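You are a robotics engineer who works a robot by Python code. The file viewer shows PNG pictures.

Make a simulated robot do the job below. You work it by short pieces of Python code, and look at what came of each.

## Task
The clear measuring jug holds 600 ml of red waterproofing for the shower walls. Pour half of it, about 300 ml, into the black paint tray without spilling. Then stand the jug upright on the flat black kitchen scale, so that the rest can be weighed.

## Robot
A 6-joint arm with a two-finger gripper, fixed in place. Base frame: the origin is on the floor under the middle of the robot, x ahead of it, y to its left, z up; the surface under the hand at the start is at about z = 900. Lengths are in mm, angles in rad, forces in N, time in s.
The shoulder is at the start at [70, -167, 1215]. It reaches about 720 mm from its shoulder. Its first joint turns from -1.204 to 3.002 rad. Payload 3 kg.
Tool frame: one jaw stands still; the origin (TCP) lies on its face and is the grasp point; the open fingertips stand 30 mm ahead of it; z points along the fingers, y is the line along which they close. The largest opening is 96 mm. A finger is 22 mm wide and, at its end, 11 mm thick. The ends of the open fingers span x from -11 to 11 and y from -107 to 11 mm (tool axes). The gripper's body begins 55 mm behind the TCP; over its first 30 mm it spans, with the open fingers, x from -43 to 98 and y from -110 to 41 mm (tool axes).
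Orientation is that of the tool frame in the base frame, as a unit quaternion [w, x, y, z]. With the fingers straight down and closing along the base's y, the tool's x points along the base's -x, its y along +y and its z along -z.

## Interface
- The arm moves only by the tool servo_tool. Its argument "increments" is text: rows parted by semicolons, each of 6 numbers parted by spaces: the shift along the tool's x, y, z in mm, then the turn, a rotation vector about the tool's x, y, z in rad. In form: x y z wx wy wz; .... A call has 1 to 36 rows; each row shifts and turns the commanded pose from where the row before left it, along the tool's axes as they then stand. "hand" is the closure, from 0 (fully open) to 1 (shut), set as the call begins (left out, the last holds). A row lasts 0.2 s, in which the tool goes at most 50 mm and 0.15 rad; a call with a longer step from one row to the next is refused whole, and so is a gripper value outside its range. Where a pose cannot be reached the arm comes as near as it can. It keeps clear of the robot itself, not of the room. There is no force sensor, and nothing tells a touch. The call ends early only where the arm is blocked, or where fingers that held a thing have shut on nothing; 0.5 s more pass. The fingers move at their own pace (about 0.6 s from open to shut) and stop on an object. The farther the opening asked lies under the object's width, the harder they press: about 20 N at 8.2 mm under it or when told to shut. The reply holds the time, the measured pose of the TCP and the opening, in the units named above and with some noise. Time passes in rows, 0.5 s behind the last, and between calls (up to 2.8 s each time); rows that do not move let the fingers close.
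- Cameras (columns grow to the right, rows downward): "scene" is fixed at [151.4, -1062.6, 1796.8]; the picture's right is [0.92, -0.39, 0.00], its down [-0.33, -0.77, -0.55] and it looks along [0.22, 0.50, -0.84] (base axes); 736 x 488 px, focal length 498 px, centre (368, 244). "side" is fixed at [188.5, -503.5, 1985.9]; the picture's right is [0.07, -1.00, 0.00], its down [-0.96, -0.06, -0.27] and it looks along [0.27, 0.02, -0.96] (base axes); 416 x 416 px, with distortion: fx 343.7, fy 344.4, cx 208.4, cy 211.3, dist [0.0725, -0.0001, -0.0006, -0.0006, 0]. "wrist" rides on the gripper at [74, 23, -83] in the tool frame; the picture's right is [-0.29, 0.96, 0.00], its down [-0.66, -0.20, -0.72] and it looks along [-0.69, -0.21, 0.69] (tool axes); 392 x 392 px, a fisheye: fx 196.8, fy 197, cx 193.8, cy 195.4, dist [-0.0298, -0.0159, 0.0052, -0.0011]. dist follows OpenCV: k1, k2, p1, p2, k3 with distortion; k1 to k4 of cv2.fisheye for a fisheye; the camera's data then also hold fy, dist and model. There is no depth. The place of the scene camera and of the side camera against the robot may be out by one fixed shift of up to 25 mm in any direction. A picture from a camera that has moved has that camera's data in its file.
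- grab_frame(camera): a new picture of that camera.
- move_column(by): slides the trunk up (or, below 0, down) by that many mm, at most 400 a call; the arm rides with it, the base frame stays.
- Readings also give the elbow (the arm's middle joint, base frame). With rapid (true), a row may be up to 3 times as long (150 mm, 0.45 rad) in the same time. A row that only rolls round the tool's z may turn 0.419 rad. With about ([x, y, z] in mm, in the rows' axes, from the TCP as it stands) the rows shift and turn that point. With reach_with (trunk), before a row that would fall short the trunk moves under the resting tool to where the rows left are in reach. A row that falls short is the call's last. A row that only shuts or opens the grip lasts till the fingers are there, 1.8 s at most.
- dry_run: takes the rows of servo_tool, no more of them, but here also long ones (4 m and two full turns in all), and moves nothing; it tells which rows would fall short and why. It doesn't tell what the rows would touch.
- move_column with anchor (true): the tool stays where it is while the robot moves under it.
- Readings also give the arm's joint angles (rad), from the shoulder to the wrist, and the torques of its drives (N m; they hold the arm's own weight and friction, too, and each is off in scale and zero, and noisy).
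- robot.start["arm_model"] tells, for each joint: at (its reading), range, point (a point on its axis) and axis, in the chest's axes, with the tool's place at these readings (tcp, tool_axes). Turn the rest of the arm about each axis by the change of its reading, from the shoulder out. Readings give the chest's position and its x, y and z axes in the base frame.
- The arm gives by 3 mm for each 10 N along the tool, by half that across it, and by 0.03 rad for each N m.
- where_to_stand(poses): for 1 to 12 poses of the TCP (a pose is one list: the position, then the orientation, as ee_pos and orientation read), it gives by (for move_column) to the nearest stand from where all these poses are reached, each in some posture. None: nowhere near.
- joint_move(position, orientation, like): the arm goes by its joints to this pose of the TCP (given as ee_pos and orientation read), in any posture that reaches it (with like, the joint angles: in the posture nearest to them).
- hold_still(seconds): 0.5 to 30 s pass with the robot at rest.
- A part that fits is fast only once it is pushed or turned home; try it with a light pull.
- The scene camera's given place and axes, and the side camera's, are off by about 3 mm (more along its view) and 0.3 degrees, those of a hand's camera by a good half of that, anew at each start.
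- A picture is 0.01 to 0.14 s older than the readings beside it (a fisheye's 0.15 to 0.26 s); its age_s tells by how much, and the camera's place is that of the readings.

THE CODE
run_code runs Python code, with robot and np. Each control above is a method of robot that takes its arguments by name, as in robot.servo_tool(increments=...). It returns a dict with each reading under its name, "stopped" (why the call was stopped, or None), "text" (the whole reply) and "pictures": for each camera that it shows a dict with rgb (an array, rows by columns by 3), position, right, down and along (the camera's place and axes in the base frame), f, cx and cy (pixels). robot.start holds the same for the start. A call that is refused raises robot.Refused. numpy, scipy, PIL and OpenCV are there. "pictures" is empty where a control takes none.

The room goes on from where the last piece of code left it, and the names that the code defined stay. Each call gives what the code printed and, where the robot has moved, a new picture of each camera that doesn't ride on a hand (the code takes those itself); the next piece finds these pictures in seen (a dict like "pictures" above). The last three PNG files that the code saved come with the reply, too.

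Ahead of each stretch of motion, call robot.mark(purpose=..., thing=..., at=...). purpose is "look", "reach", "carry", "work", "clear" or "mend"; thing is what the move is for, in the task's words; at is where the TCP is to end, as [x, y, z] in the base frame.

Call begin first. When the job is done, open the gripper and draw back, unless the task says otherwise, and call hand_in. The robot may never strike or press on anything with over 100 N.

Request:
begin()

```text
The code runs in /workdir/runs/start0.
t: 0.0
ee_pos: [438.4, -311.6, 1218.9]
orientation: [0.0, 0.0, 1.0, 0.001]
grip_width: 95.7
joint angles: [-0.349, 2.564, 0.0, 1.281, -0.541, 1.466, 2.985]
joint torques: [12.96, 7.82, -0.49, -4.02, 0.71, 0.04, 0.01]
elbow: [173.4, -310.9, 1411.7]
trunk travel left (down, up): [-793.0, 147.0]
chest position: [0.8, -3.1, 1215.7]
chest axes: [[1.0, 0.0, -0.0007], [0.0, 1.0, 0.0023], [0.0007, -0.0023, 1.0]]
at 0 s; pictures: scene, side
```

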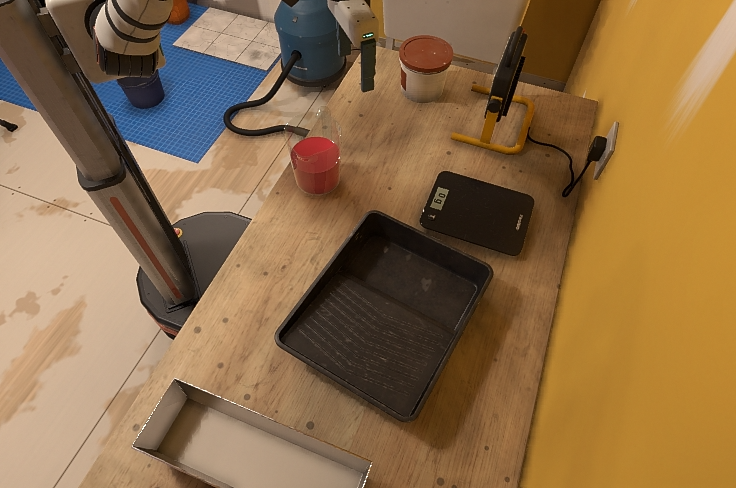

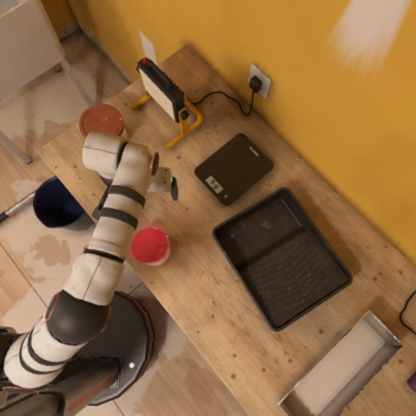

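```python
import cv2, json
from PIL import Image
s=robot.start
for k,v in s.items():
    if k!='pictures': print(k, v)
for c,p in s['pictures'].items():
    print(c,{k:v for k,v in p.items() if k!='rgb'})
def crop(p,x0,y0,x1,y1,sc,name):
    im=Image.fromarray(np.asarray(p['rgb'] if isinstance(p,dict) else p).astype(np.uint8)).crop((x0,y0,x1,y1)).resize((int((x1-x0)*sc),int((y1-y0)*sc)),Image.BICUBIC); im.save(name)
w=robot.grab_frame(camera='wrist')
print(w['text']); print({k:v for k,v in w['pictures']['wrist'].items() if k!='rgb'})
crop(w['pictures']['wrist'],0,0,392,392,2.5,'w.png')
crop(s['pictures']['scene'],270,90,370,210,8,'a.png')
crop(s['pictures']['side'],110,200,200,290,10,'b.png')
```

```text
stopped None
text t: 0.0
ee_pos: [438.4, -311.6, 1218.9]
orientation: [0.0, 0.0, 1.0, 0.001]
grip_width: 95.7
joint angles: [-0.349, 2.564, 0.0, 1.281, -0.541, 1.466, 2.985]
joint torques: [12.96, 7.82, -0.49, -4.02, 0.71, 0.04, 0.01]
elbow: [173.4, -310.9, 1411.7]
trunk travel left (down, up): [-793.0, 147.0]
chest position: [0.8, -3.1, 1215.7]
chest axes: [[1.0, 0.0, -0.0007], [0.0, 1.0, 0.0023], [0.0007, -0.0023, 1.0]]
t 0.0
ee_pos [438.4, -311.6, 1218.9]
orientation [0.0, 0.0, 1.0, 0.001]
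grip_width 95.7
joint angles [-0.349, 2.564, 0.0, 1.281, -0.541, 1.466, 2.985]
joint torques [12.96, 7.82, -0.49, -4.02, 0.71, 0.04, 0.01]
elbow [173.4, -310.9, 1411.7]
trunk travel left (down, up) [-793.0, 147.0]
chest position [0.8, -3.1, 1215.7]
chest axes [[1.0, 0.0, -0.0007], [0.0, 1.0, 0.0023], [0.0007, -0.0023, 1.0]]
arm_model {'at': [-0.34924, 2.56389, 0.0, 1.28055, -0.5414, 1.4666, 2.98381], 'range': [[-1.15192, 2.96706], [-0.40143, 2.56563], [0.0, 0.0], [0.03491, 2.51327], [-2.86234, 2.86234], [-2.00713, 2.00713], [-3.00197, 3.00197]], 'point': [[69.2, -99.9, 0.3], [69.2, -164.1, 0.4], [91.7, -207.0, 62.5], [170.2, -307.1, 198.0], [252.6, -334.5, 213.0], [436.2, -306.1, 194.9], [436.3, -306.2, 139.9]], 'axis': [[0.0, -1.0, 0.0023], [-0.9399, 0.0008, 0.3415], [0.0, 0.0, 0.0], [0.1865, 0.8389, 0.5113], [0.9824, -0.1565, -0.1016], [0.1572, 0.9876, -0.0015], [0.0021, -0.0019, -1.0]], 'slides': [False, False, False, False, False, False, False], 'tcp': [436.6, -306.5, 4.9], 'tool_axes': [[-1.0, 0.0, -0.0021], [0.0001, 1.0, -0.0019], [0.0021, -0.0019, -1.0]]}
scene {'position': array([  151.4, -1062.6,  1796.8]), 'right': array([ 0.919 , -0.3942,  0.    ]), 'down': array([-0.3294, -0.7681, -0.5491]), 'along': array([ 0.2164,  0.5047, -0.8357]), 'f': 497.8, 'cx': 368.0, 'cy': 244.0, 'age_s': 0.092}
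wrist {'position': array([ 365.2, -289.7, 1301.5]), 'right': array([0.2948, 0.9555, 0.0038]), 'down': array([ 0.6597, -0.2064,  0.7227]), 'along': array([ 0.6913, -0.2106, -0.6911]), 'f': 196.8, 'cx': 193.8, 'cy': 195.4, 'fy': 197.0, 'dist': array([-0.0298, -0.0159,  0.0052, -0.0011]), 'model': 'fisheye', 'age_s': 0.217}
side {'position': array([ 188.5, -503.5, 1985.9]), 'right': array([ 0.067 , -0.9978,  0.    ]), 'down': array([-0.9594, -0.0644, -0.2746]), 'along': array([ 0.274 ,  0.0184, -0.9616]), 'f': 343.7, 'cx': 208.4, 'cy': 211.3, 'fy': 344.4, 'dist': array([ 0.0725, -0.0001, -0.0006, -0.0006,  0.    ]), 'model': 'radial', 'age_s': 0.099}
taken
{'position': array([ 365.2, -289.7, 1301.5]), 'right': array([0.2948, 0.9555, 0.0038]), 'down': array([ 0.6597, -0.2064,  0.7227]), 'along': array([ 0.6913, -0.2106, -0.6911]), 'f': 196.8, 'cx': 193.8, 'cy': 195.4, 'fy': 197.0, 'dist': array([-0.0298, -0.0159,  0.0052, -0.0011]), 'model': 'fisheye', 'age_s': 0.217}
at 0 s; pictures: w.png, a.png, b.png
```

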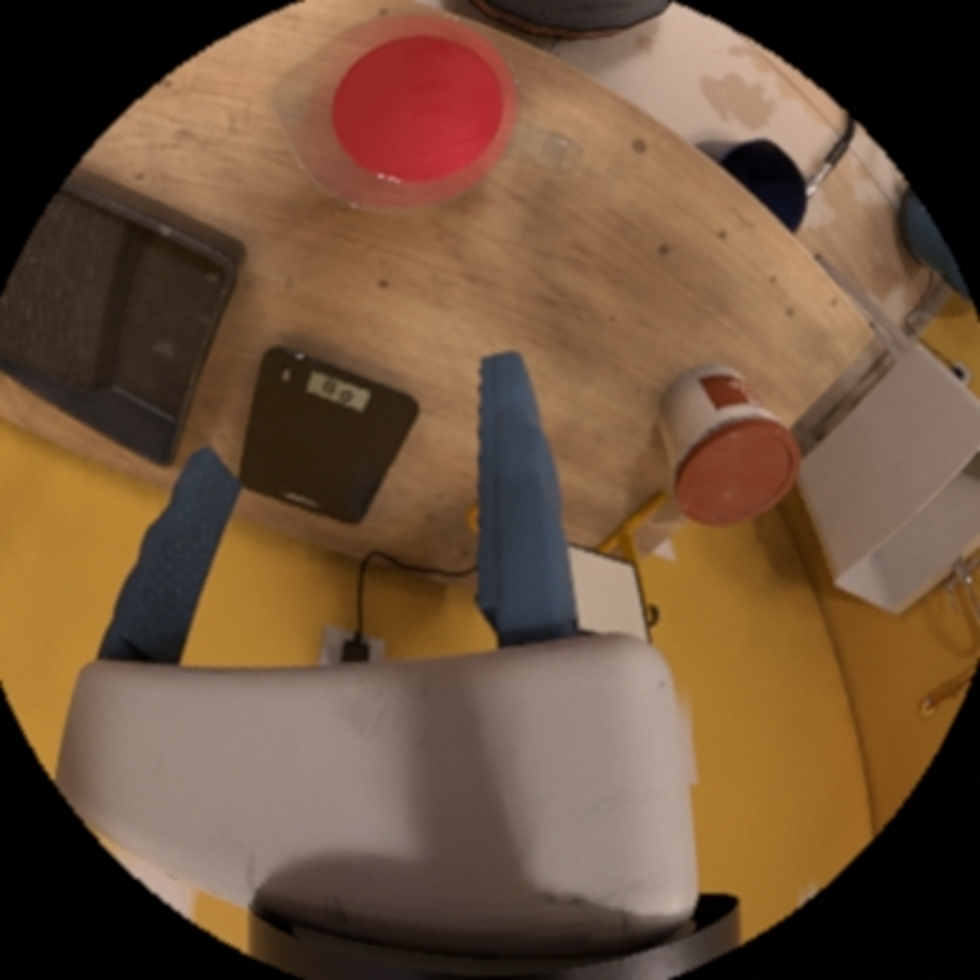

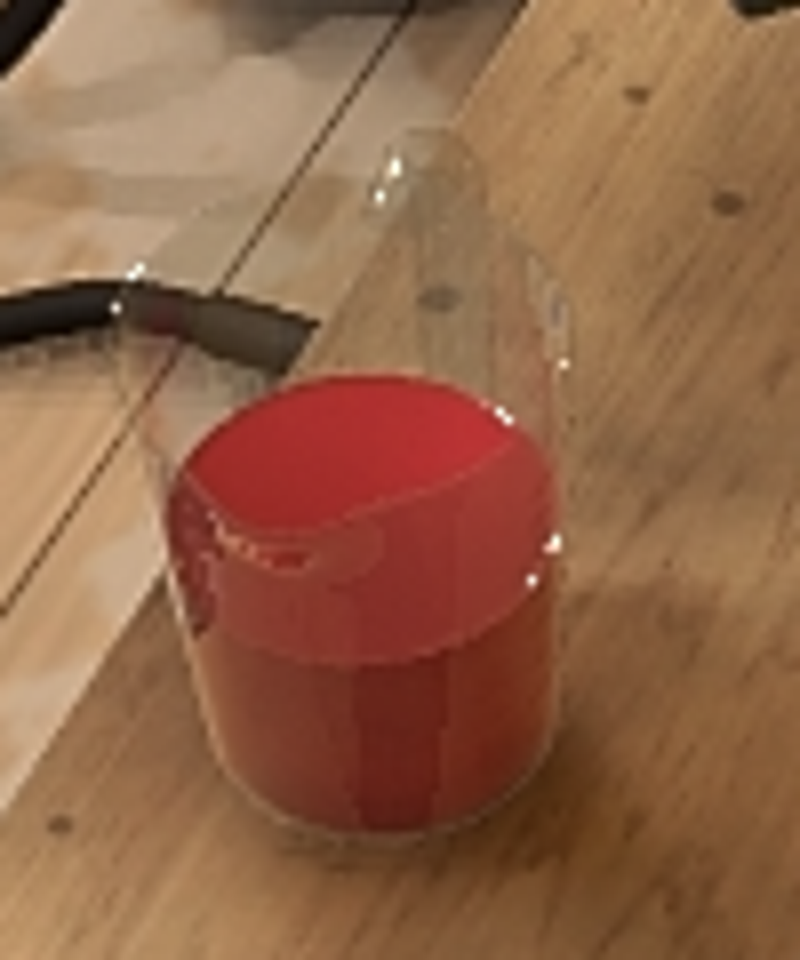

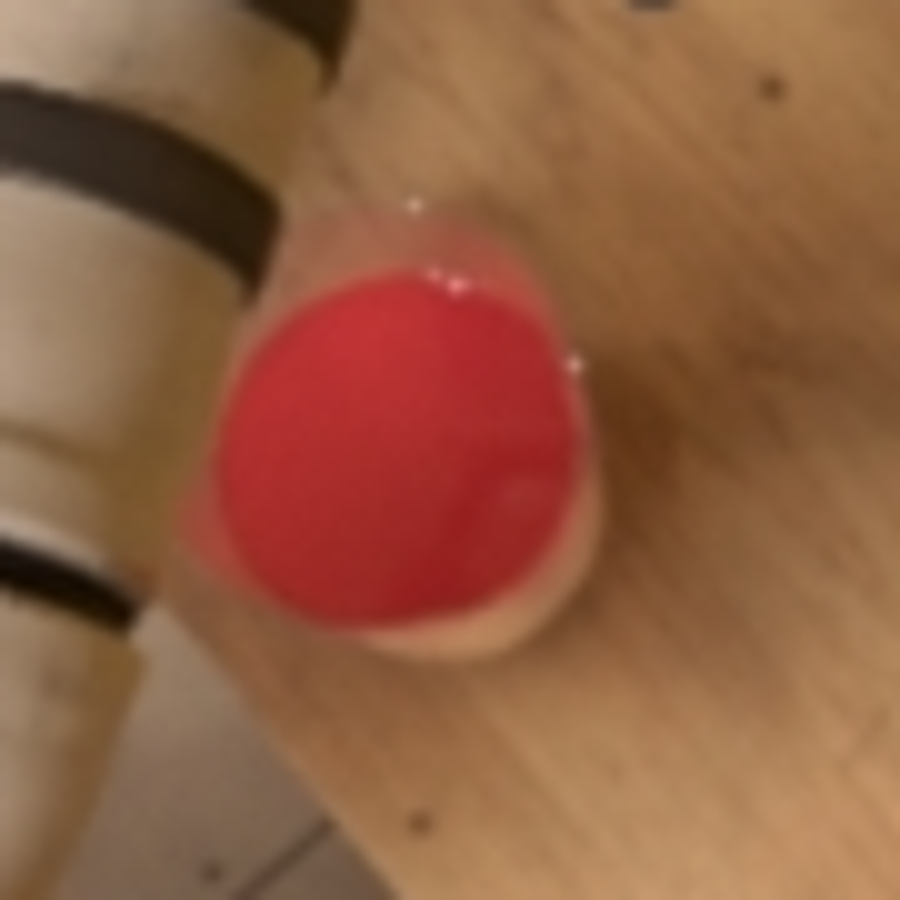

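```python
def avg(cam,n=12):
    ps=[robot.grab_frame(camera=cam)['pictures'][cam] for i in range(n)]
    p=dict(ps[-1]); p['rgb']=np.mean([q['rgb'].astype(float) for q in ps],0)
    for k in ['position','right','down','along']: p[k]=np.mean([q[k] for q in ps],0)
    return p
P0={c:avg(c,16) for c in ['scene','side','wrist']}
def crop(p,x0,y0,x1,y1,sc,name,enh=False,grid=10,pts=None,lines=None):
    a=np.asarray(p['rgb'] if isinstance(p,dict) else p).astype(np.float32)[y0:y1,x0:x1]
    a=cv2.resize(a,None,fx=sc,fy=sc,interpolation=cv2.INTER_CUBIC)
    if enh:
        b=cv2.GaussianBlur(a,(0,0),sc*5)
        a=b*0.7+38+(a-b)*enh
    a=np.ascontiguousarray(np.clip(a,0,255).astype(np.uint8))
    if grid:
        for x in range((x0//grid+1)*grid,x1,grid):
            X=int((x-x0+.5)*sc); cv2.line(a,(X,0),(X,8),(255,255,255),1); cv2.putText(a,str(x),(X-12,22),0,0.4,(255,255,255),1)
        for y in range((y0//grid+1)*grid,y1,grid):
            Y=int((y-y0+.5)*sc); cv2.line(a,(0,Y),(8,Y),(255,255,255),1); cv2.putText(a,str(y),(10,Y+4),0,0.4,(255,255,255),1)
    f=lambda q:(int(round((q[0]-x0+.5)*sc)),int(round((q[1]-y0+.5)*sc)))
    if pts is not None:
        for q in pts: cv2.circle(a,f(q),2,(0,255,0),-1)
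    if lines is not None:
        for L in lines:
            for q,r in zip(L[:-1],L[1:]): cv2.line(a,f(q),f(r),(0,255,255),1,cv2.LINE_AA)
    Image.fromarray(a).save(name)
crop(P0['wrist'],95,0,255,110,7,'w.png',enh=3)
crop(P0['scene'],270,90,370,210,8,'a.png',enh=3)
crop(P0['side'],110,200,200,290,10,'b.png',enh=3)
```

```text
at 0 s; pictures: w.png, a.png, b.png
```

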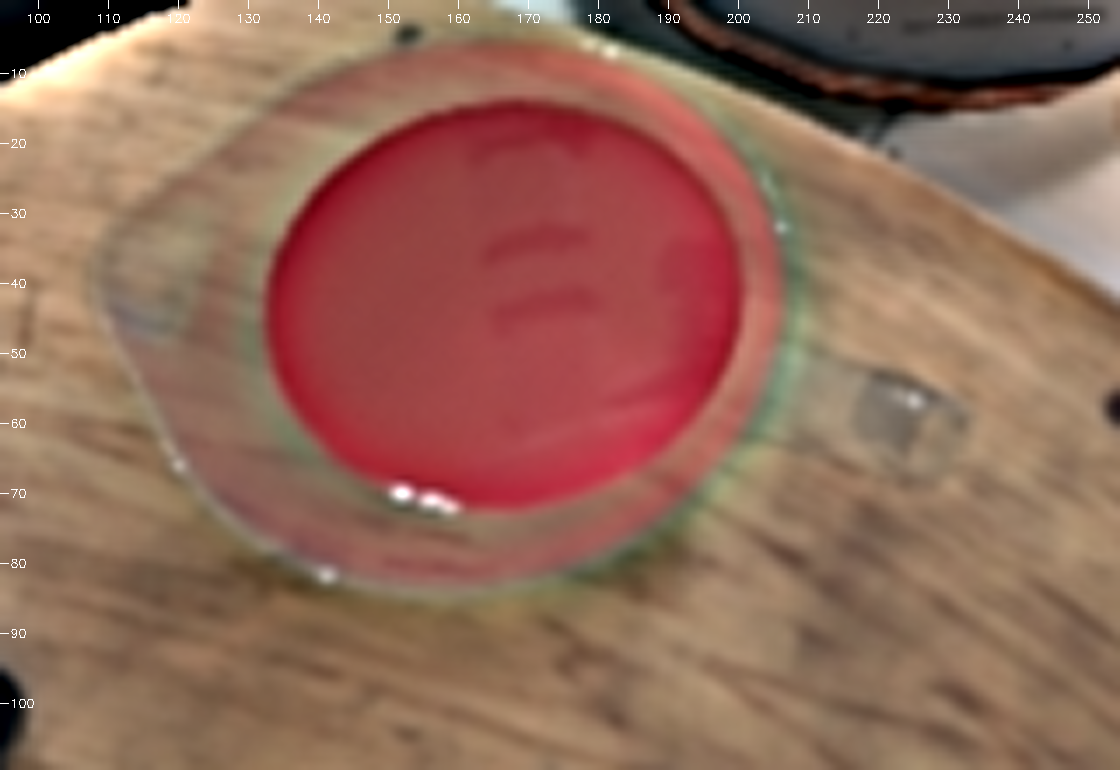

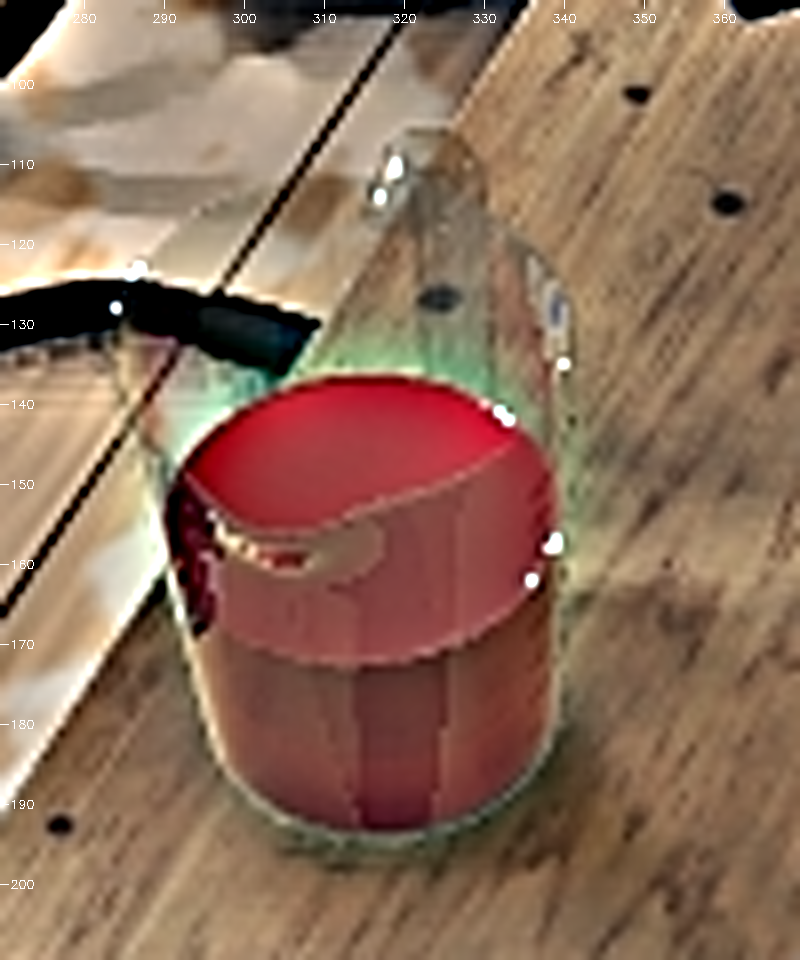

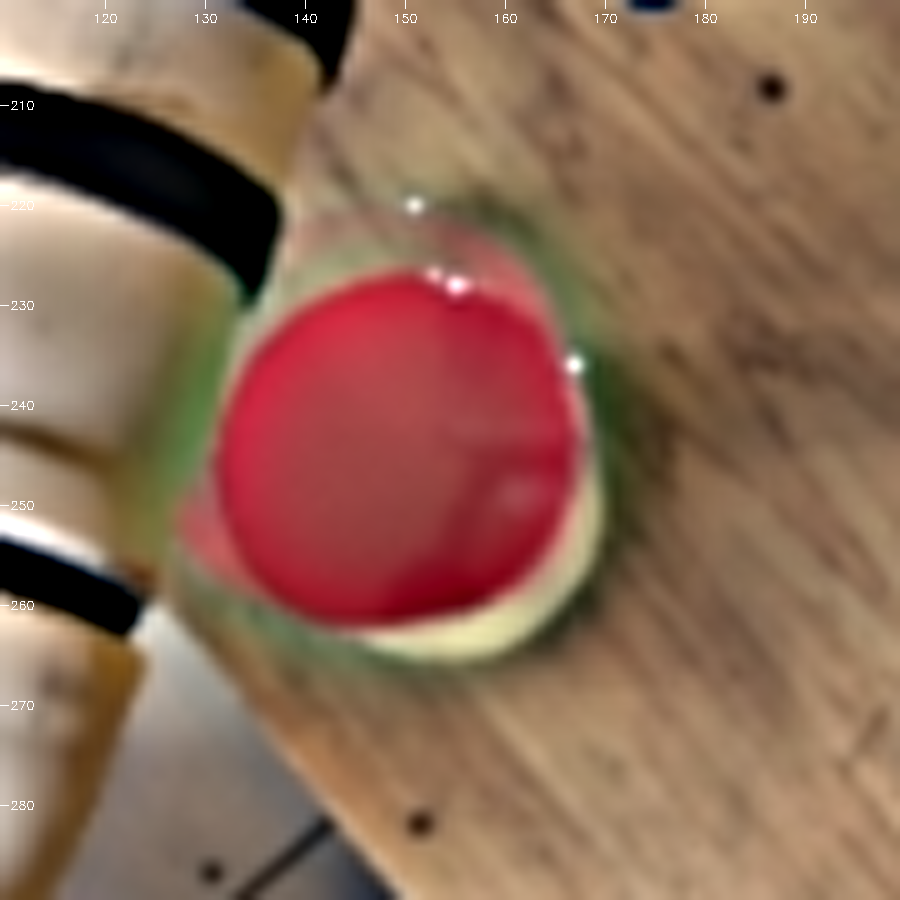

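```python
from scipy.spatial.transform import Rotation as Rot
from scipy.optimize import least_squares
def camR(p):
    M=np.array([p['right'],p['down'],p['along']],float)
    u,_,vt=np.linalg.svd(M); return u@vt
def proj(p,X):
    X=np.asarray(X,float); sh=X.shape[:-1]; X=X.reshape(-1,3)
    c=(X-p['position'])@camR(p).T
    fx=p['f']; fy=p.get('fy',fx); m=p.get('model')
    if m=='fisheye':
        r=np.hypot(c[:,0],c[:,1]); th=np.arctan2(r,c[:,2]); k=p['dist']
        td=th*(1+k[0]*th**2+k[1]*th**4+k[2]*th**6+k[3]*th**8)
        x=c[:,0]/np.maximum(r,1e-9)*td; y=c[:,1]/np.maximum(r,1e-9)*td
    else:
        x=c[:,0]/c[:,2]; y=c[:,1]/c[:,2]
        if m=='radial':
            k1,k2,p1,p2,k3=p['dist']; r2=x*x+y*y; d=1+k1*r2+k2*r2**2+k3*r2**3
            x,y=x*d+2*p1*x*y+p2*(r2+2*x*x), y*d+p1*(r2+2*y*y)+2*p2*x*y
    return np.stack([fx*x+p['cx'],fy*y+p['cy']],-1).reshape(sh+(2,))
def ray(p,uv):
    uv=np.asarray(uv,float).reshape(-1,2); fx=p['f']; fy=p.get('fy',fx); m=p.get('model')
    x=(uv[:,0]-p['cx'])/fx; y=(uv[:,1]-p['cy'])/fy
    if m=='fisheye':
        td=np.hypot(x,y); th=td.copy(); k=p['dist']
        for i in range(30): th=td/(1+k[0]*th**2+k[1]*th**4+k[2]*th**6+k[3]*th**8)
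        c=np.stack([x/td*np.sin(th),y/td*np.sin(th),np.cos(th)],-1)
    else:
        if m=='radial':
            K=np.array([[fx,0,p['cx']],[0,fy,p['cy']],[0,0,1]])
            q=cv2.undistortPoints(uv.reshape(-1,1,2),K,np.array(p['dist'])).reshape(-1,2); x,y=q[:,0],q[:,1]
        c=np.stack([x,y,np.ones_like(x)],-1); c/=np.linalg.norm(c,axis=1)[:,None]
    return c@camR(p)
def onz(p,uv,z):
    d=ray(p,uv); return p['position']+d*((z-p['position'][2])/d[:,2])[:,None]
def tri(obs):
    A=np.zeros((3,3)); b=np.zeros(3)
    for p,uv in obs:
        d=ray(p,uv)[0]; M=np.eye(3)-np.outer(d,d); A+=M; b+=M@p['position']
    X=np.linalg.solve(A,b); return X,[np.round(proj(p,X)-uv,1) for p,uv in obs]
def rect(p,z,x0=100,x1=900,y0=-1000,y1=-50,res=1.0):
    xs=np.arange(x1,x0,-res); ys=np.arange(y1,y0,-res)
    G=np.stack(list(np.meshgrid(xs,ys,indexing='ij'))+[np.full((len(xs),len(ys)),float(z))],-1)
    uv=proj(p,G).astype(np.float32)
    return cv2.remap(np.asarray(p['rgb']).astype(np.float32),uv[...,0],uv[...,1],cv2.INTER_CUBIC)
for c in P0:
    Image.fromarray(np.clip(rect(P0[c],900),0,255).astype(np.uint8)).save(c+'_r.png')
```

```text
at 0 s; pictures: scene_r.png, side_r.png, wrist_r.png
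```

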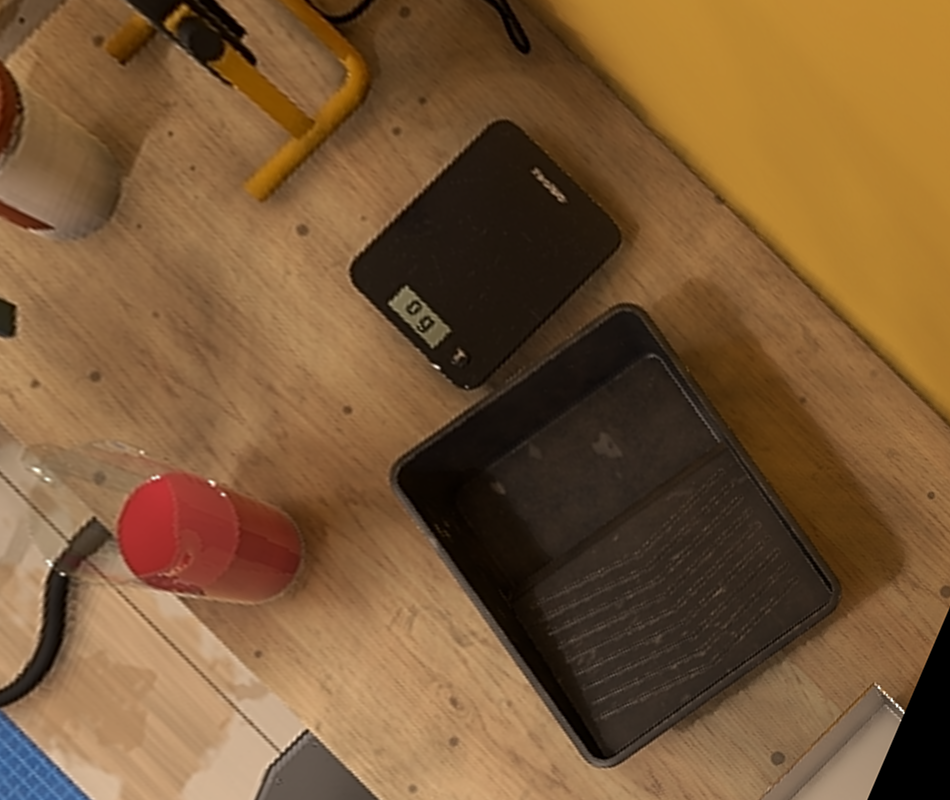

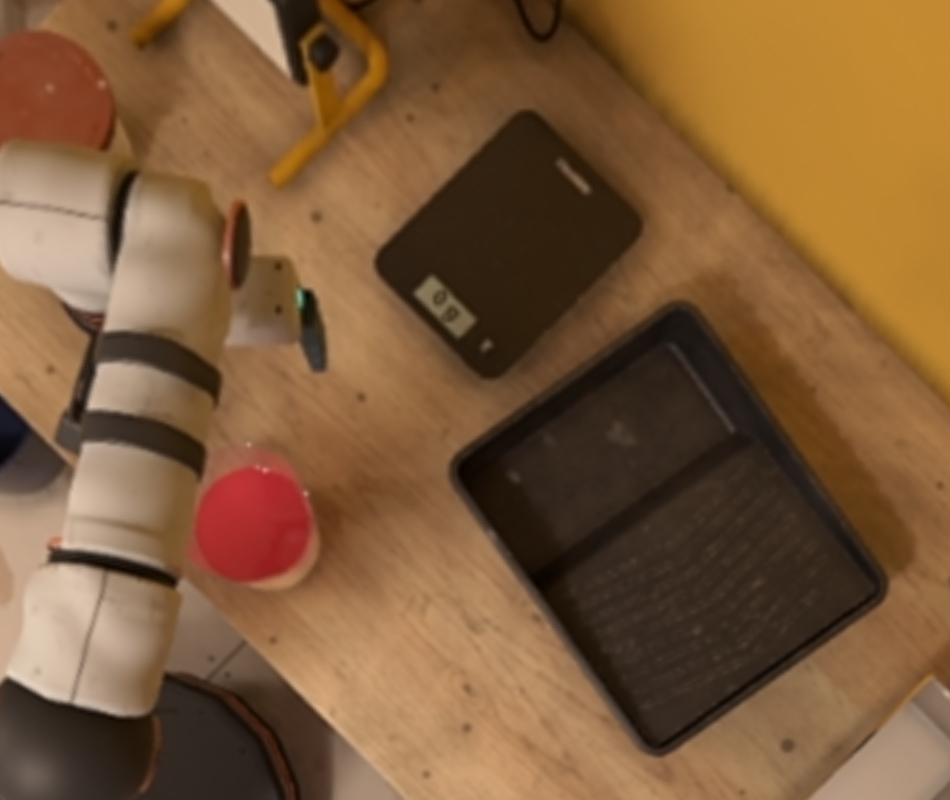

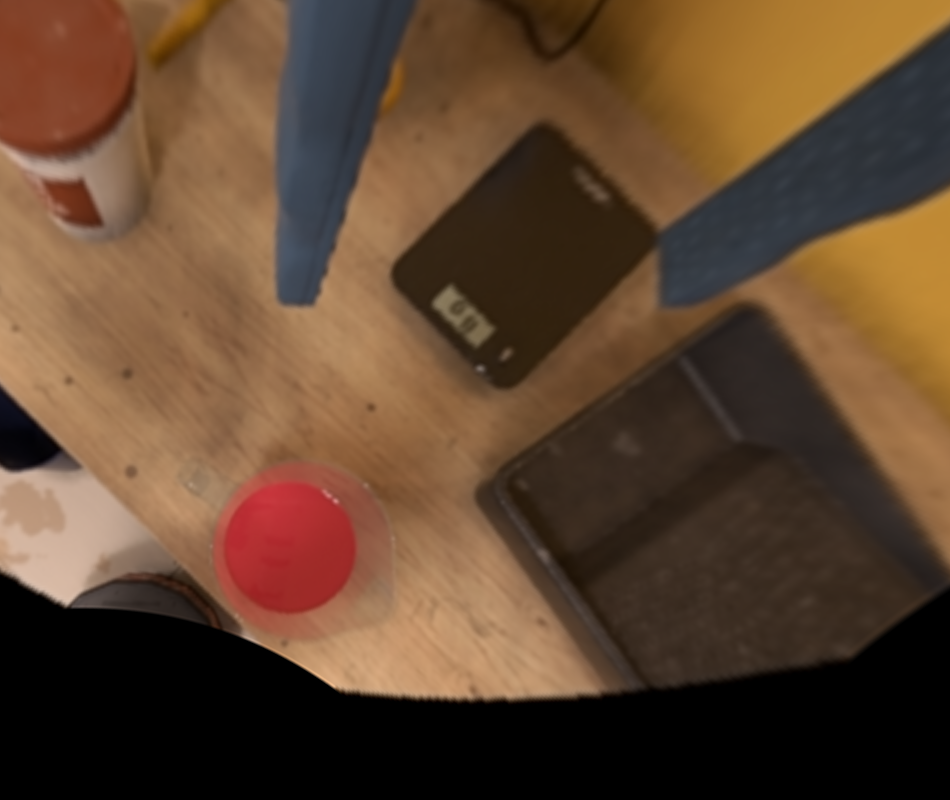

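```python
def pose(r):
    q=r['orientation']; return np.array(r['ee_pos'],float), Rot.from_quat([q[1],q[2],q[3],q[0]]).as_matrix()
p0,R0=pose(robot.start)
def finger_lines(p,R,op=96):
    L=[]
    for y0,y1 in [(0,11),(-op-11,-op)]:
        L.append(np.array([[-11,y0,30],[11,y0,30],[11,y1,30],[-11,y1,30],[-11,y0,30]])@R.T+p)
    return L
crop(P0['scene'],320,0,400,110,9,'a.png',lines=[proj(P0['scene'],l) for l in finger_lines(p0,R0)])
crop(P0['side'],140,155,200,215,14,'b.png',lines=[proj(P0['side'],l) for l in finger_lines(p0,R0)])
crop(P0['wrist'],40,110,240,260,5,'w.png',lines=[proj(P0['wrist'],l) for l in finger_lines(p0,R0)])
```

```text
at 0 s; pictures: a.png, b.png, w.png
```

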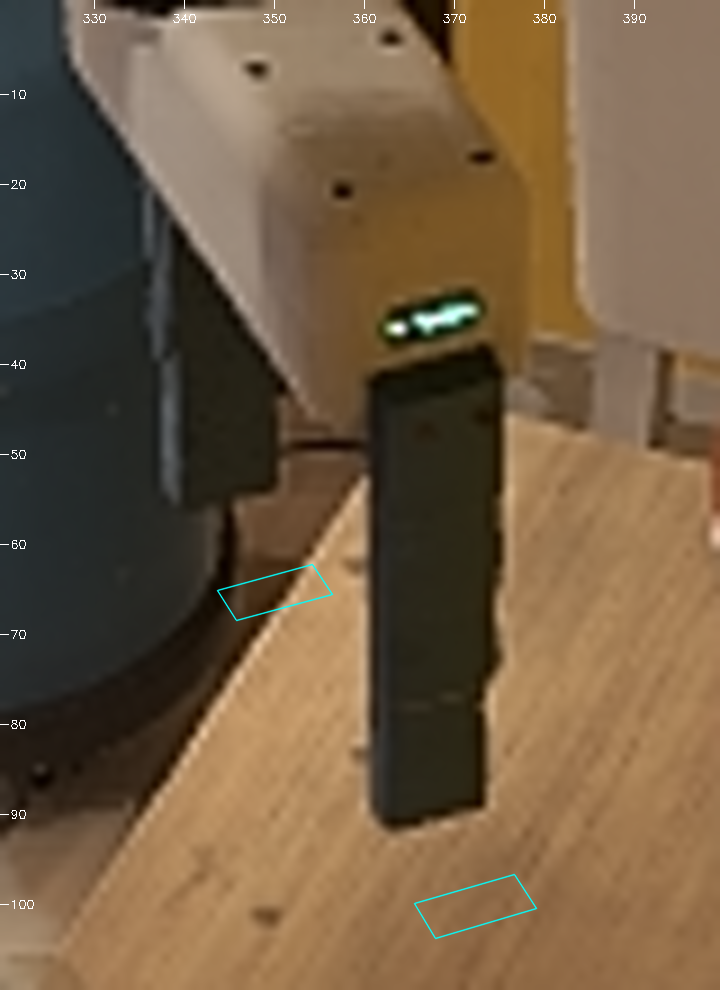

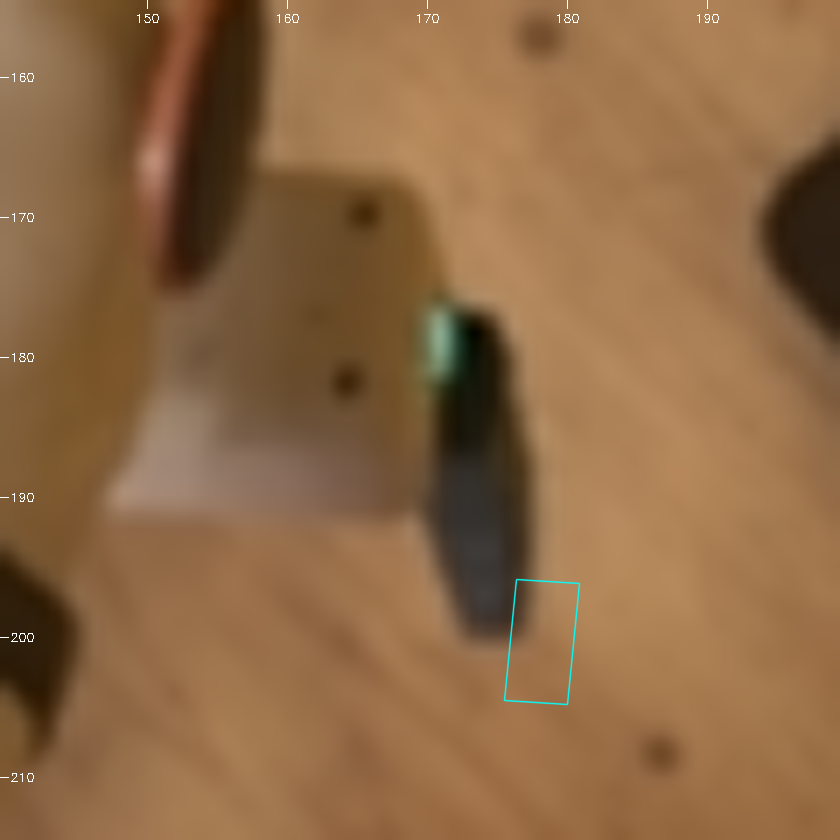

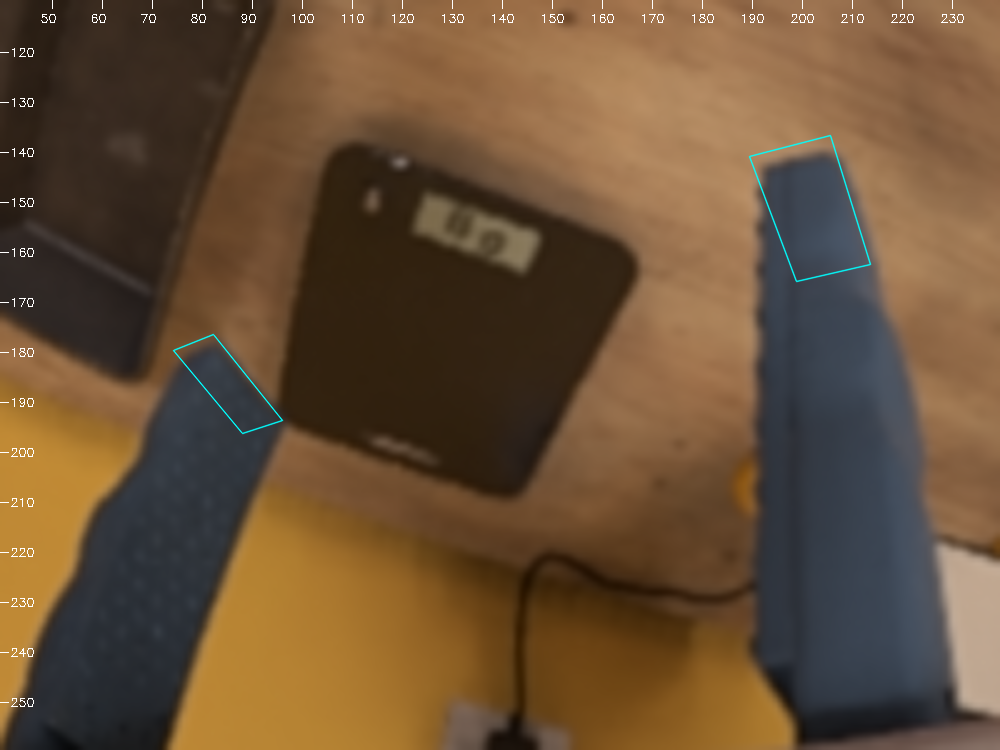

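```python
def r2uv(c,col,row): return proj(P0[c],[900-row,-50-col,900])
def blob(p,uv,sg=1.0,rad=2,dark=True):
    g=np.asarray(p['rgb'],np.float32).mean(2); g=cv2.GaussianBlur(g,(0,0),sg)-cv2.GaussianBlur(g,(0,0),sg*3)
    if not dark: g=-g
    xs=np.arange(-rad,rad+.01,.1,dtype=np.float32); X,Y=np.meshgrid(xs+np.float32(uv[0]),xs+np.float32(uv[1]))
    from scipy.ndimage import map_coordinates
    v=map_coordinates(g,[Y,X],order=3); i=np.unravel_index(v.argmin(),v.shape); return np.array([X[i],Y[i]],float)
K={'A':dict(scene=(347,409),side=(361,397),wrist=(371,407)),
'B':dict(scene=(258,653),side=(273,639),wrist=(284,644)),
'C':dict(scene=(95,376),wrist=(127,373)),
'D':dict(scene=(397,131),side=(411,117),wrist=(416,136)),
'E':dict(scene=(422,100),side=(436,87),wrist=(442,108)),
'F':dict(scene=(302,230),side=(316,216)),
'G':dict(scene=(453,741),side=(466,728)),
'H':dict(scene=(413,789),side=(426,774)),
'I':dict(scene=(778,758),side=(787,745)),
'J':dict(scene=(931,495),side=(939,485)),
'K':dict(scene=(453,702),side=(467,688)),
'L':dict(scene=(98,41),side=(112,25)),
}
OB={k:{c:blob(P0[c],r2uv(c,*v)) for c,v in d.items()} for k,d in K.items()}
OB['M']=dict(scene=blob(P0['scene'],(349,101)),wrist=blob(P0['wrist'],r2uv('wrist',68,380)))
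OB['N']=dict(scene=blob(P0['scene'],(324.3,127)),wrist=blob(P0['wrist'],r2uv('wrist',131,471)))
OB['C']['scene']=blob(P0['scene'],(360.5,115))
FREE={'T':{c:blob(P0[c],r2uv(c,*v),dark=False) for c,v in dict(scene=(460,356),side=(486,346),wrist=(506,354)).items()},
 'disp':{c:r2uv(c,*v) for c,v in dict(scene=(420,316.5),side=(445,306.5),wrist=(464,316)).items()},
 'spot':{c:blob(P0[c],r2uv(c,*v),sg=2,dark=False) for c,v in dict(scene=(606,446),side=(621,434),wrist=(626,442)).items()},
 's1':dict(scene=blob(P0['scene'],(357.7,20.6)),side=blob(P0['side'],(164.3,181.8))),
 's2':dict(scene=blob(P0['scene'],(373,17)),side=blob(P0['side'],(165.5,169.8))),
 'led':dict(scene=np.array([367.3,35]),side=np.array([171,178.9]))}
def adj(p,v):
    q=dict(p); q['position']=p['position']+v[:3]; M=camR(p)@Rot.from_rotvec(v[3:6]).as_matrix().T
    q['right'],q['down'],q['along']=M; return q
cams=['scene','side','wrist']
FT=[('scene',[0,-107,30],(368.2,90.5)),('scene',[0,0,30],(345,55.1)),('side',[11,-101.5,30],(174.6,200.4)),('wrist',[11,5.5,30],(198.7,141.5)),('wrist',[11,-96,30],(82.5,178.2))]
def res(v,pr=False):
    C={c:adj(P0[c],v[6*i:6*i+6]) for i,c in enumerate(cams)}; z=v[18]; r=[]; j=19
    for k,d in OB.items():
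        X=np.r_[v[j:j+2],z]; j+=2
        for c,uv in d.items():
            e=proj(C[c],X)-uv; r+=list(e/0.3)
            if pr: print(k,c,e.round(2))
    for k,d in FREE.items():
        X=v[j:j+3]; j+=3
        for c,uv in d.items():
            e=proj(C[c],X)-uv; r+=list(e/0.5)
            if pr: print(k,c,X.round(1),e.round(2))
    for c,t,uv in FT:
        e=proj(C[c],R0@np.array(t)+p0)-uv; r+=list(e/(1.5 if c=='wrist' else 0.6))
        if pr: print('ft',c,e.round(2))
    r+=list(v[0:3]/14)+list(v[3:6]/0.005)+list(v[6:9]/14)+list(v[9:12]/0.005)+list(v[12:15]/1.5)+list(v[15:18]/0.003)+[(z-900)/10]
    return np.array(r)
v0=np.r_[np.zeros(18),900,np.concatenate([onz(P0['scene'],d['scene'],900)[0,:2] for d in OB.values()]),np.concatenate([tri([(P0[c],uv) for c,uv in d.items()])[0] for d in FREE.values()])]
sol=least_squares(res,v0,loss='soft_l1',x_scale='jac'); res(sol.x,True); print(sol.x[:19].round(4))
cov=np.linalg.inv(sol.jac.T@sol.jac); print(np.sqrt(np.diag(cov))[:19].round(4))
ADJ={c:sol.x[6*i:6*i+6] for i,c in enumerate(cams)}; ZT=sol.x[18]
C0={c:adj(P0[c],ADJ[c]) for c in cams}
```

```text
A scene [-0.02 -0.06]
A side [0.09 0.  ]
A wrist [ 0.01 -0.01]
B scene [0.09 0.06]
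B side [0.01 0.01]
B wrist [ 0.04 -0.1 ]
C scene [0.01 0.  ]
C wrist [ 0.   -0.01]
D scene [-0.07  0.06]
D side [-0.07  0.01]
D wrist [-0.02  0.22]
E scene [ 0.07 -0.06]
E side [-0.03  0.15]
E wrist [-0.02  0.02]
F scene [0.08 0.04]
F side [-0.1   0.08]
G scene [-0.11 -0.08]
G side [ 0.16 -0.09]
H scene [-0.06 -0.  ]
H side [ 0.03 -0.07]
I scene [0.27 0.09]
I side [-0.74  0.47]
J scene [-0.1  -0.04]
J side [ 0.22 -0.15]
K scene [-0.03  0.07]
K side [-0.05 -0.08]
L scene [0.04 0.06]
L side [-0.08  0.02]
M scene [-0.06  0.01]
M wrist [-0.01  0.05]
N scene [ 0.21 -0.08]
N wrist [-0.01 -0.2 ]
T scene [ 535.8 -541.4  920.8] [-0.17  0.02]
T side [ 535.8 -541.4  920.8] [ 0.18 -0.23]
T wrist [ 535.8 -541.4  920.8] [ 0.05 -0.02]
disp scene [ 572.2 -502.3  919.2] [-0.03 -0.08]
disp side [ 572.2 -502.3  919.2] [ 0.24 -0.01]
disp wrist [ 572.2 -502.3  919.2] [ 0.08 -0.07]
spot scene [ 455.  -669.3  905.2] [-0.15  0.03]
spot side [ 455.  -669.3  905.2] [0.06 0.15]
spot wrist [ 455.  -669.3  905.2] [0.2  0.34]
s1 scene [ 425.9 -404.7 1315.1] [-0.19  0.07]
s1 side [ 425.9 -404.7 1315.1] [ 0.06 -0.28]
s2 scene [ 452.  -405.2 1315.3] [-0.18  0.07]
s2 side [ 452.  -405.2 1315.3] [ 0.06 -0.25]
led scene [ 439.1 -414.3 1293.4] [ 0.35 -0.11]
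led side [ 439.1 -414.3 1293.4] [-0.1   0.63]
ft scene [-0.2 -0.1]
ft scene [ 0.02 -0.12]
ft side [-0.09 -0.15]
ft wrist [-1.17 -0.54]
ft wrist [ 0.45 -0.43]
[ 5.207400e+00  1.286900e+00 -3.019130e+01 -7.000000e-04 -4.900000e-03
 -4.100000e-03  3.151100e+00 -2.408000e+00 -2.860120e+01 -3.100000e-03
  5.700000e-03 -1.500000e-03 -2.003600e+00  2.627000e-01  1.296000e-01
  5.000000e-04 -9.000000e-04  1.500000e-03  9.006861e+02]
[3.9560e+00 5.9716e+00 5.9353e+00 2.6000e-03 2.4000e-03 3.0000e-03
 3.6106e+00 3.3287e+00 6.8764e+00 3.3000e-03 3.0000e-03 2.9000e-03
 1.0370e+00 9.5840e-01 1.0848e+00 2.6000e-03 2.2000e-03 2.7000e-03
 3.1747e+00]
at 0 s; pictures: none, as the robot has not moved
```

```python
def res2(v):
    r=res(v[:-3]); r=r[:-19]; s=v[-3:]
    return np.r_[r,(v[0:3]-s)/3,v[3:6]/0.005,(v[6:9]-s)/3,v[9:12]/0.005,v[12:15]/1.5,v[15:18]/0.003,(v[18]-900)/10,s/20,max(0,np.linalg.norm(s)-25)]
sol2=least_squares(res2,np.r_[sol.x,3,0,-23],loss='soft_l1',x_scale='jac'); print(sol2.x[:19].round(4),sol2.x[-3:])
ADJ={c:sol2.x[6*i:6*i+6] for i,c in enumerate(cams)}; ZT=sol2.x[18]
C0={c:adj(P0[c],ADJ[c]) for c in cams}
np.set_printoptions(suppress=True,precision=3,linewidth=150)
from scipy.ndimage import map_coordinates
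def redness(p):
    a=np.asarray(p['rgb'],float); return (a[...,0]-a[...,1])
def edge_radial(img,c,r0,r1,angs,sign=-1):
    out=[]
    for a in angs:
        rs=np.arange(r0,r1,.1); x=c[0]+rs*np.cos(a); y=c[1]+rs*np.sin(a)
        v=map_coordinates(img,[y,x],order=3,mode='nearest'); g=np.gradient(v)*sign; i=g.argmax(); out.append((x[i],y[i]))
    return np.array(out)
G=lambda p:np.asarray(p['rgb'],float)[...,1]
ew=edge_radial(G(C0['wrist']),(166.5,43),25,37,np.linspace(0,2*np.pi,40,endpoint=False),1)
es=edge_radial(G(C0['scene']),(314.5,154.5),15,26,np.radians(np.linspace(205,320,12)),1)
es2=np.array([[300,169.6],[305,171.3],[310,172.3],[315,172.4],[320,171.9],[325,170.7],[330,168.4],[335,164.8]])
ed=edge_radial(G(C0['side']),(149,244.5),14,20,np.linspace(0,2*np.pi,30,endpoint=False),1)
def rc(v):
    return np.concatenate([np.linalg.norm(onz(C0[c],e,v[2])[:,:2]-v[:2],axis=1)-v[3] for c,e in [('wrist',ew),('scene',es),('scene',es2),('side',ed)]])
sl=least_squares(rc,[360,-330,980,50],loss='soft_l1'); print(sl.x,rc(sl.x).round(1))
def circ(c,z,r,n=60): 
    a=np.linspace(0,2*np.pi,n); return np.stack([c[0]+r*np.cos(a),c[1]+r*np.sin(a),np.full(n,z)],-1)
rimw=np.array([[120,66],[126,73],[133,78.5],[141,82],[150,84],[160,84.3],[170,82.7],[180,78.8],[190,72],[200,60],[205,50],[207,40],[206,31],[203,23],[197,16],[190,10],[181,6.5],[170,4.7],[160,5],[150,7],[140,11]])
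rims=np.array([[284,128],[286.5,123],[292,118],[299,114.3],[335,120.5],[339.5,126],[341,131],[340,135.5],[333,145],[325,149.7]])
def rc2(v):
    return np.concatenate([np.linalg.norm(onz(C0[c],e,v[2])[:,:2]-v[:2],axis=1)-v[3] for c,e in [('wrist',rimw),('scene',rims)]])
sr=least_squares(rc2,[360,-330,1050,55],loss='soft_l1'); print(sr.x,rc2(sr.x).round(1))
bs=np.array([[297,186],[300,189.3],[305,192.3],[310,194],[316,194.7],[322,194],[328,192],[333,188.8],[337,184.5]])
B=onz(C0['scene'],bs,ZT+2); print(np.linalg.norm(B[:,:2]-sl.x[:2],axis=1))
print('spout',tri([(C0['wrist'],(108.3,38.5)),(C0['scene'],(302,156))]))
print('handle',tri([(C0['wrist'],(232.5,62)),(C0['scene'],(325,105.5))]))
for c,box,sc,n in [('wrist',(95,0,255,110),7,'w.png'),('scene',(270,90,370,210),8,'a.png'),('side',(110,200,200,290),10,'b.png')]:
    crop(C0[c],*box,sc,n,enh=2,lines=[proj(C0[c],circ(sl.x,sl.x[2],sl.x[3])),proj(C0[c],circ(sr.x,sr.x[2],sr.x[3])),proj(C0[c],circ(sl.x,ZT,48))])
```

```text
[ 3.728400e+00 -1.393000e+00 -2.680740e+01 -1.600000e-03 -4.800000e-03
 -4.500000e-03  2.386300e+00 -1.994800e+00 -2.505550e+01 -4.100000e-03
  6.000000e-03 -2.000000e-03 -2.193500e+00  4.038000e-01  3.410000e-01
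  5.000000e-04 -9.000000e-04  1.400000e-03  8.991711e+02] [  2.93559801  -1.62998309 -24.9298734 ]
[ 353.081 -328.948  978.478   52.685] [-0.   0.  -0.1  0.3  0.1  0.2 -0.2 -0.4  0.1  0.1  0.7  0.3 -1.6 -1.3  0.   0.5  0.4  0.5  0.5  0.6  0.6  0.6  0.2  0.2  0.4  0.   0.2  0.1 -0.
 -0.1  0.5  0.4 -0.  -0.2  0.1  0.2 -0.   0.2  0.1 -0.1  0.2  0.2  0.2  0.1  0.5 24.  -0.2 -0.3  0.4  0.1 -0.2 -0.7  0.6  0.1  0.4  0.3  0.7  1.3
  1.5  2.2 -3.7 -0.9 -1.6 -1.1 -1.3 -1.6 -3.4 -3.9 -2.6 -1.1  0.   0.5  0.8  0.1 -0.1 -0.3 -0.8 -0.6  0.3 -0.  -0.1 -0.4 -0.1  0.2 -2.8 -0.6  0.2
  0.1  0.5 -2.8]
[ 352.65  -329.46  1044.527   58.618] [-0.1 -0.   0.6  0.5  0.4  0.2 -0.  -0.6 -1.3 -2.  -1.2 -0.1  0.5  1.3  0.9  1.5  0.6 -0.5 -1.3 -1.8 -2.2  0.   0.7  0.4  0.3 -2.1 -0.2  1.1  0.5
  0.   0.1]
[51.56  51.161 50.46  50.33  50.266 49.851 49.667 49.423 49.696]
spout (array([ 313.079, -385.978, 1044.16 ]), [array([-0.1, -0.9]), array([ 0.7, -0. ])])
handle (array([ 409.253, -247.886, 1027.125]), [array([0.1, 1.2]), array([-0.8,  0.2])])
at 0 s; pictures: w.png, a.png, b.png
```

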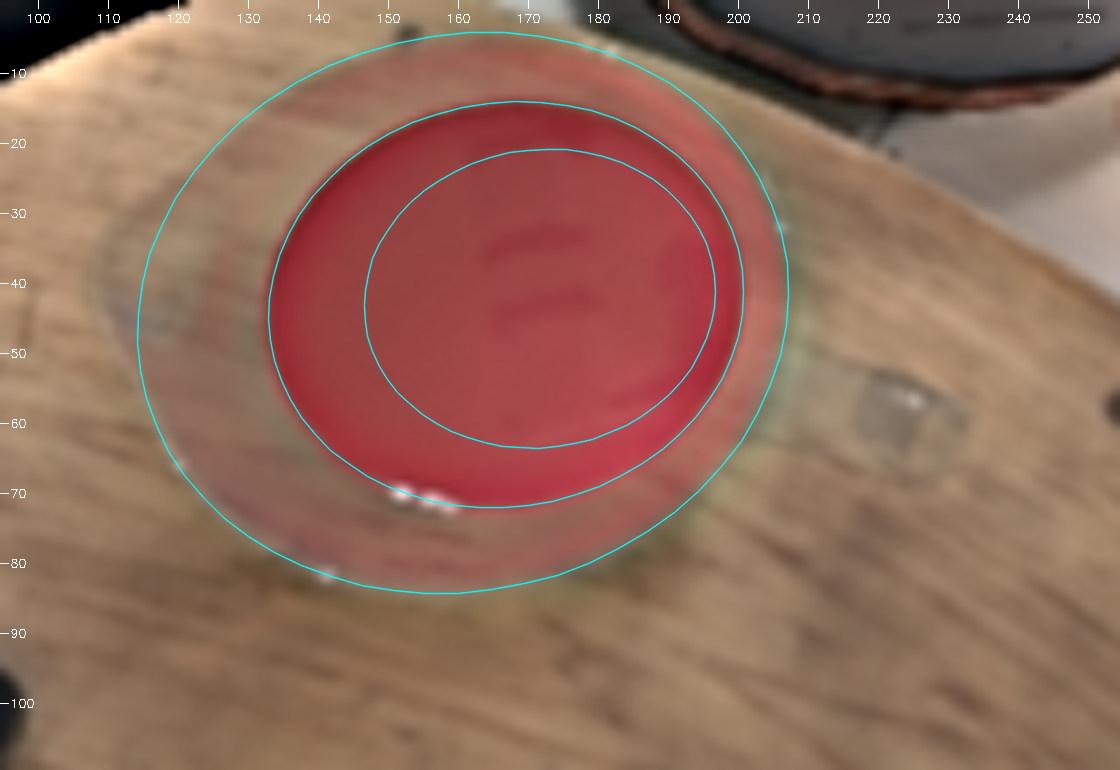

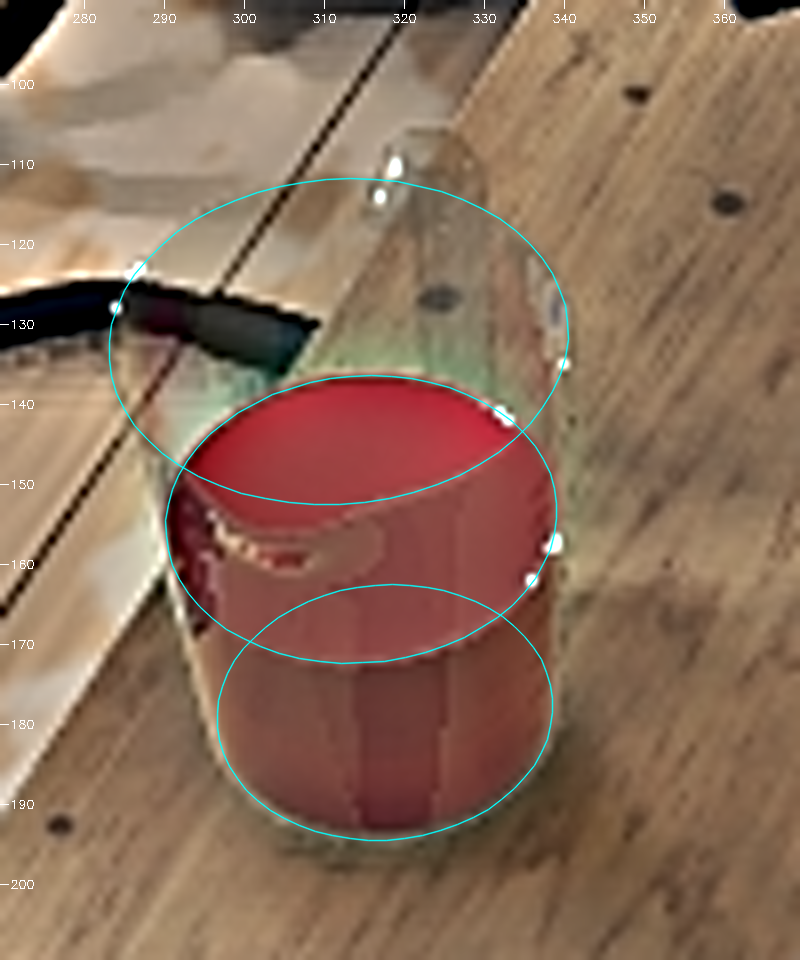

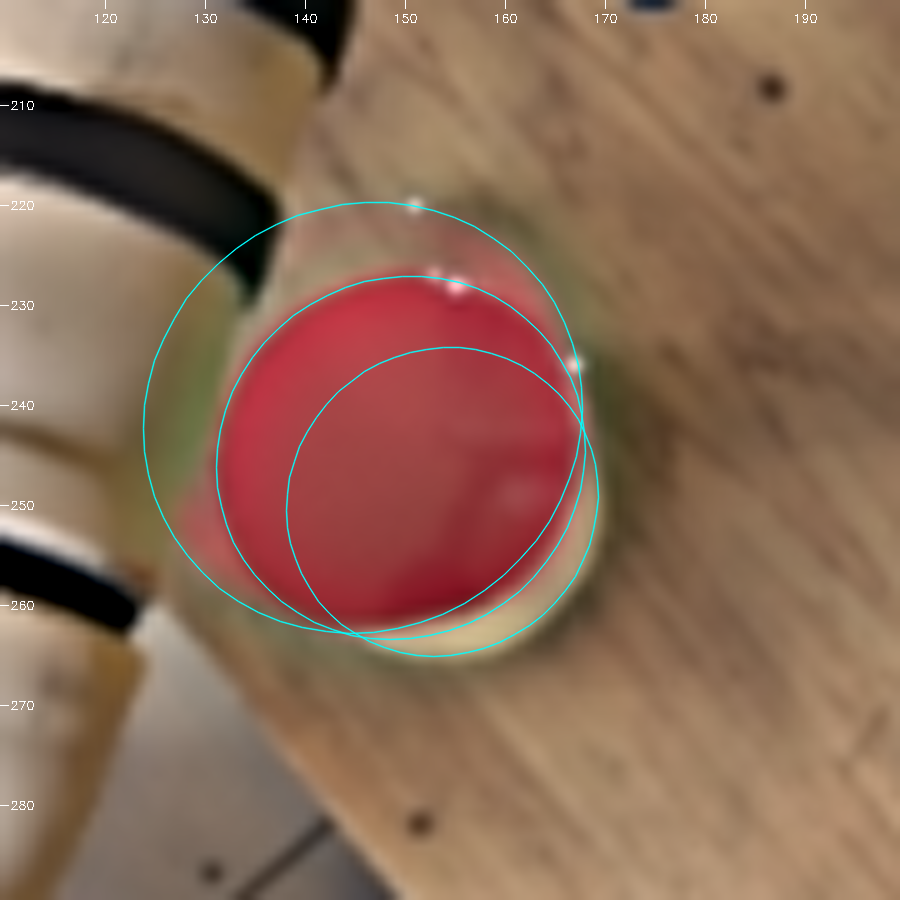

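```python
JC=np.array([353.0,-329.1]); AZ=np.radians(55.2)
def planeview(p,O,U,V,u0,u1,v0,v1,sc,name,enh=3,step=10,lines=None):
    us=np.arange(u0,u1,1/sc); vs=np.arange(v1,v0,-1/sc)
    Gd=np.asarray(O)+us[None,:,None]*np.asarray(U)+vs[:,None,None]*np.asarray(V)
    uv=proj(p,Gd).astype(np.float32)
    a=cv2.remap(np.asarray(p['rgb']).astype(np.float32),uv[...,0],uv[...,1],cv2.INTER_CUBIC)
    if enh:
        b=cv2.GaussianBlur(a,(0,0),sc*10); a=b*0.7+38+(a-b)*enh
    a=np.ascontiguousarray(np.clip(a,0,255).astype(np.uint8))
    for u in range(int(np.ceil(u0/step))*step,int(u1),step):
        X=int((u-u0)*sc); cv2.line(a,(X,0),(X,8),(255,255,255),1); cv2.putText(a,str(u),(X-10,22),0,0.4,(255,255,255),1)
        for v in range(int(np.ceil(v0/step))*step,int(v1),step): cv2.circle(a,(X,int((v1-v)*sc)),1,(0,255,255),-1)
    for v in range(int(np.ceil(v0/step))*step,int(v1),step):
        Y=int((v1-v)*sc); cv2.line(a,(0,Y),(8,Y),(255,255,255),1); cv2.putText(a,str(v),(10,Y+4),0,0.4,(255,255,255),1)
    if lines:
        for L in lines:
            pts=np.array([[(q[0]-u0)*sc,(v1-q[1])*sc] for q in L]).round().astype(np.int32); cv2.polylines(a,[pts],False,(0,255,0),1,cv2.LINE_AA)
    Image.fromarray(a).save(name)
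er=np.array([np.cos(AZ),np.sin(AZ),0]); et=np.array([-np.sin(AZ),np.cos(AZ),0]); ez=np.array([0,0,1.])
planeview(C0['wrist'],np.r_[JC,1030],er,et,40,120,-35,35,11,'w.png',enh=5)
planeview(C0['scene'],np.r_[JC,0]+er*88,-et,ez,-45,45,920,1070,6,'a.png',enh=4)
crop(C0['scene'],265,160,545,430,3.6,'b.png',grid=20)
```

```text
at 0 s; pictures: w.png, a.png, b.png
```

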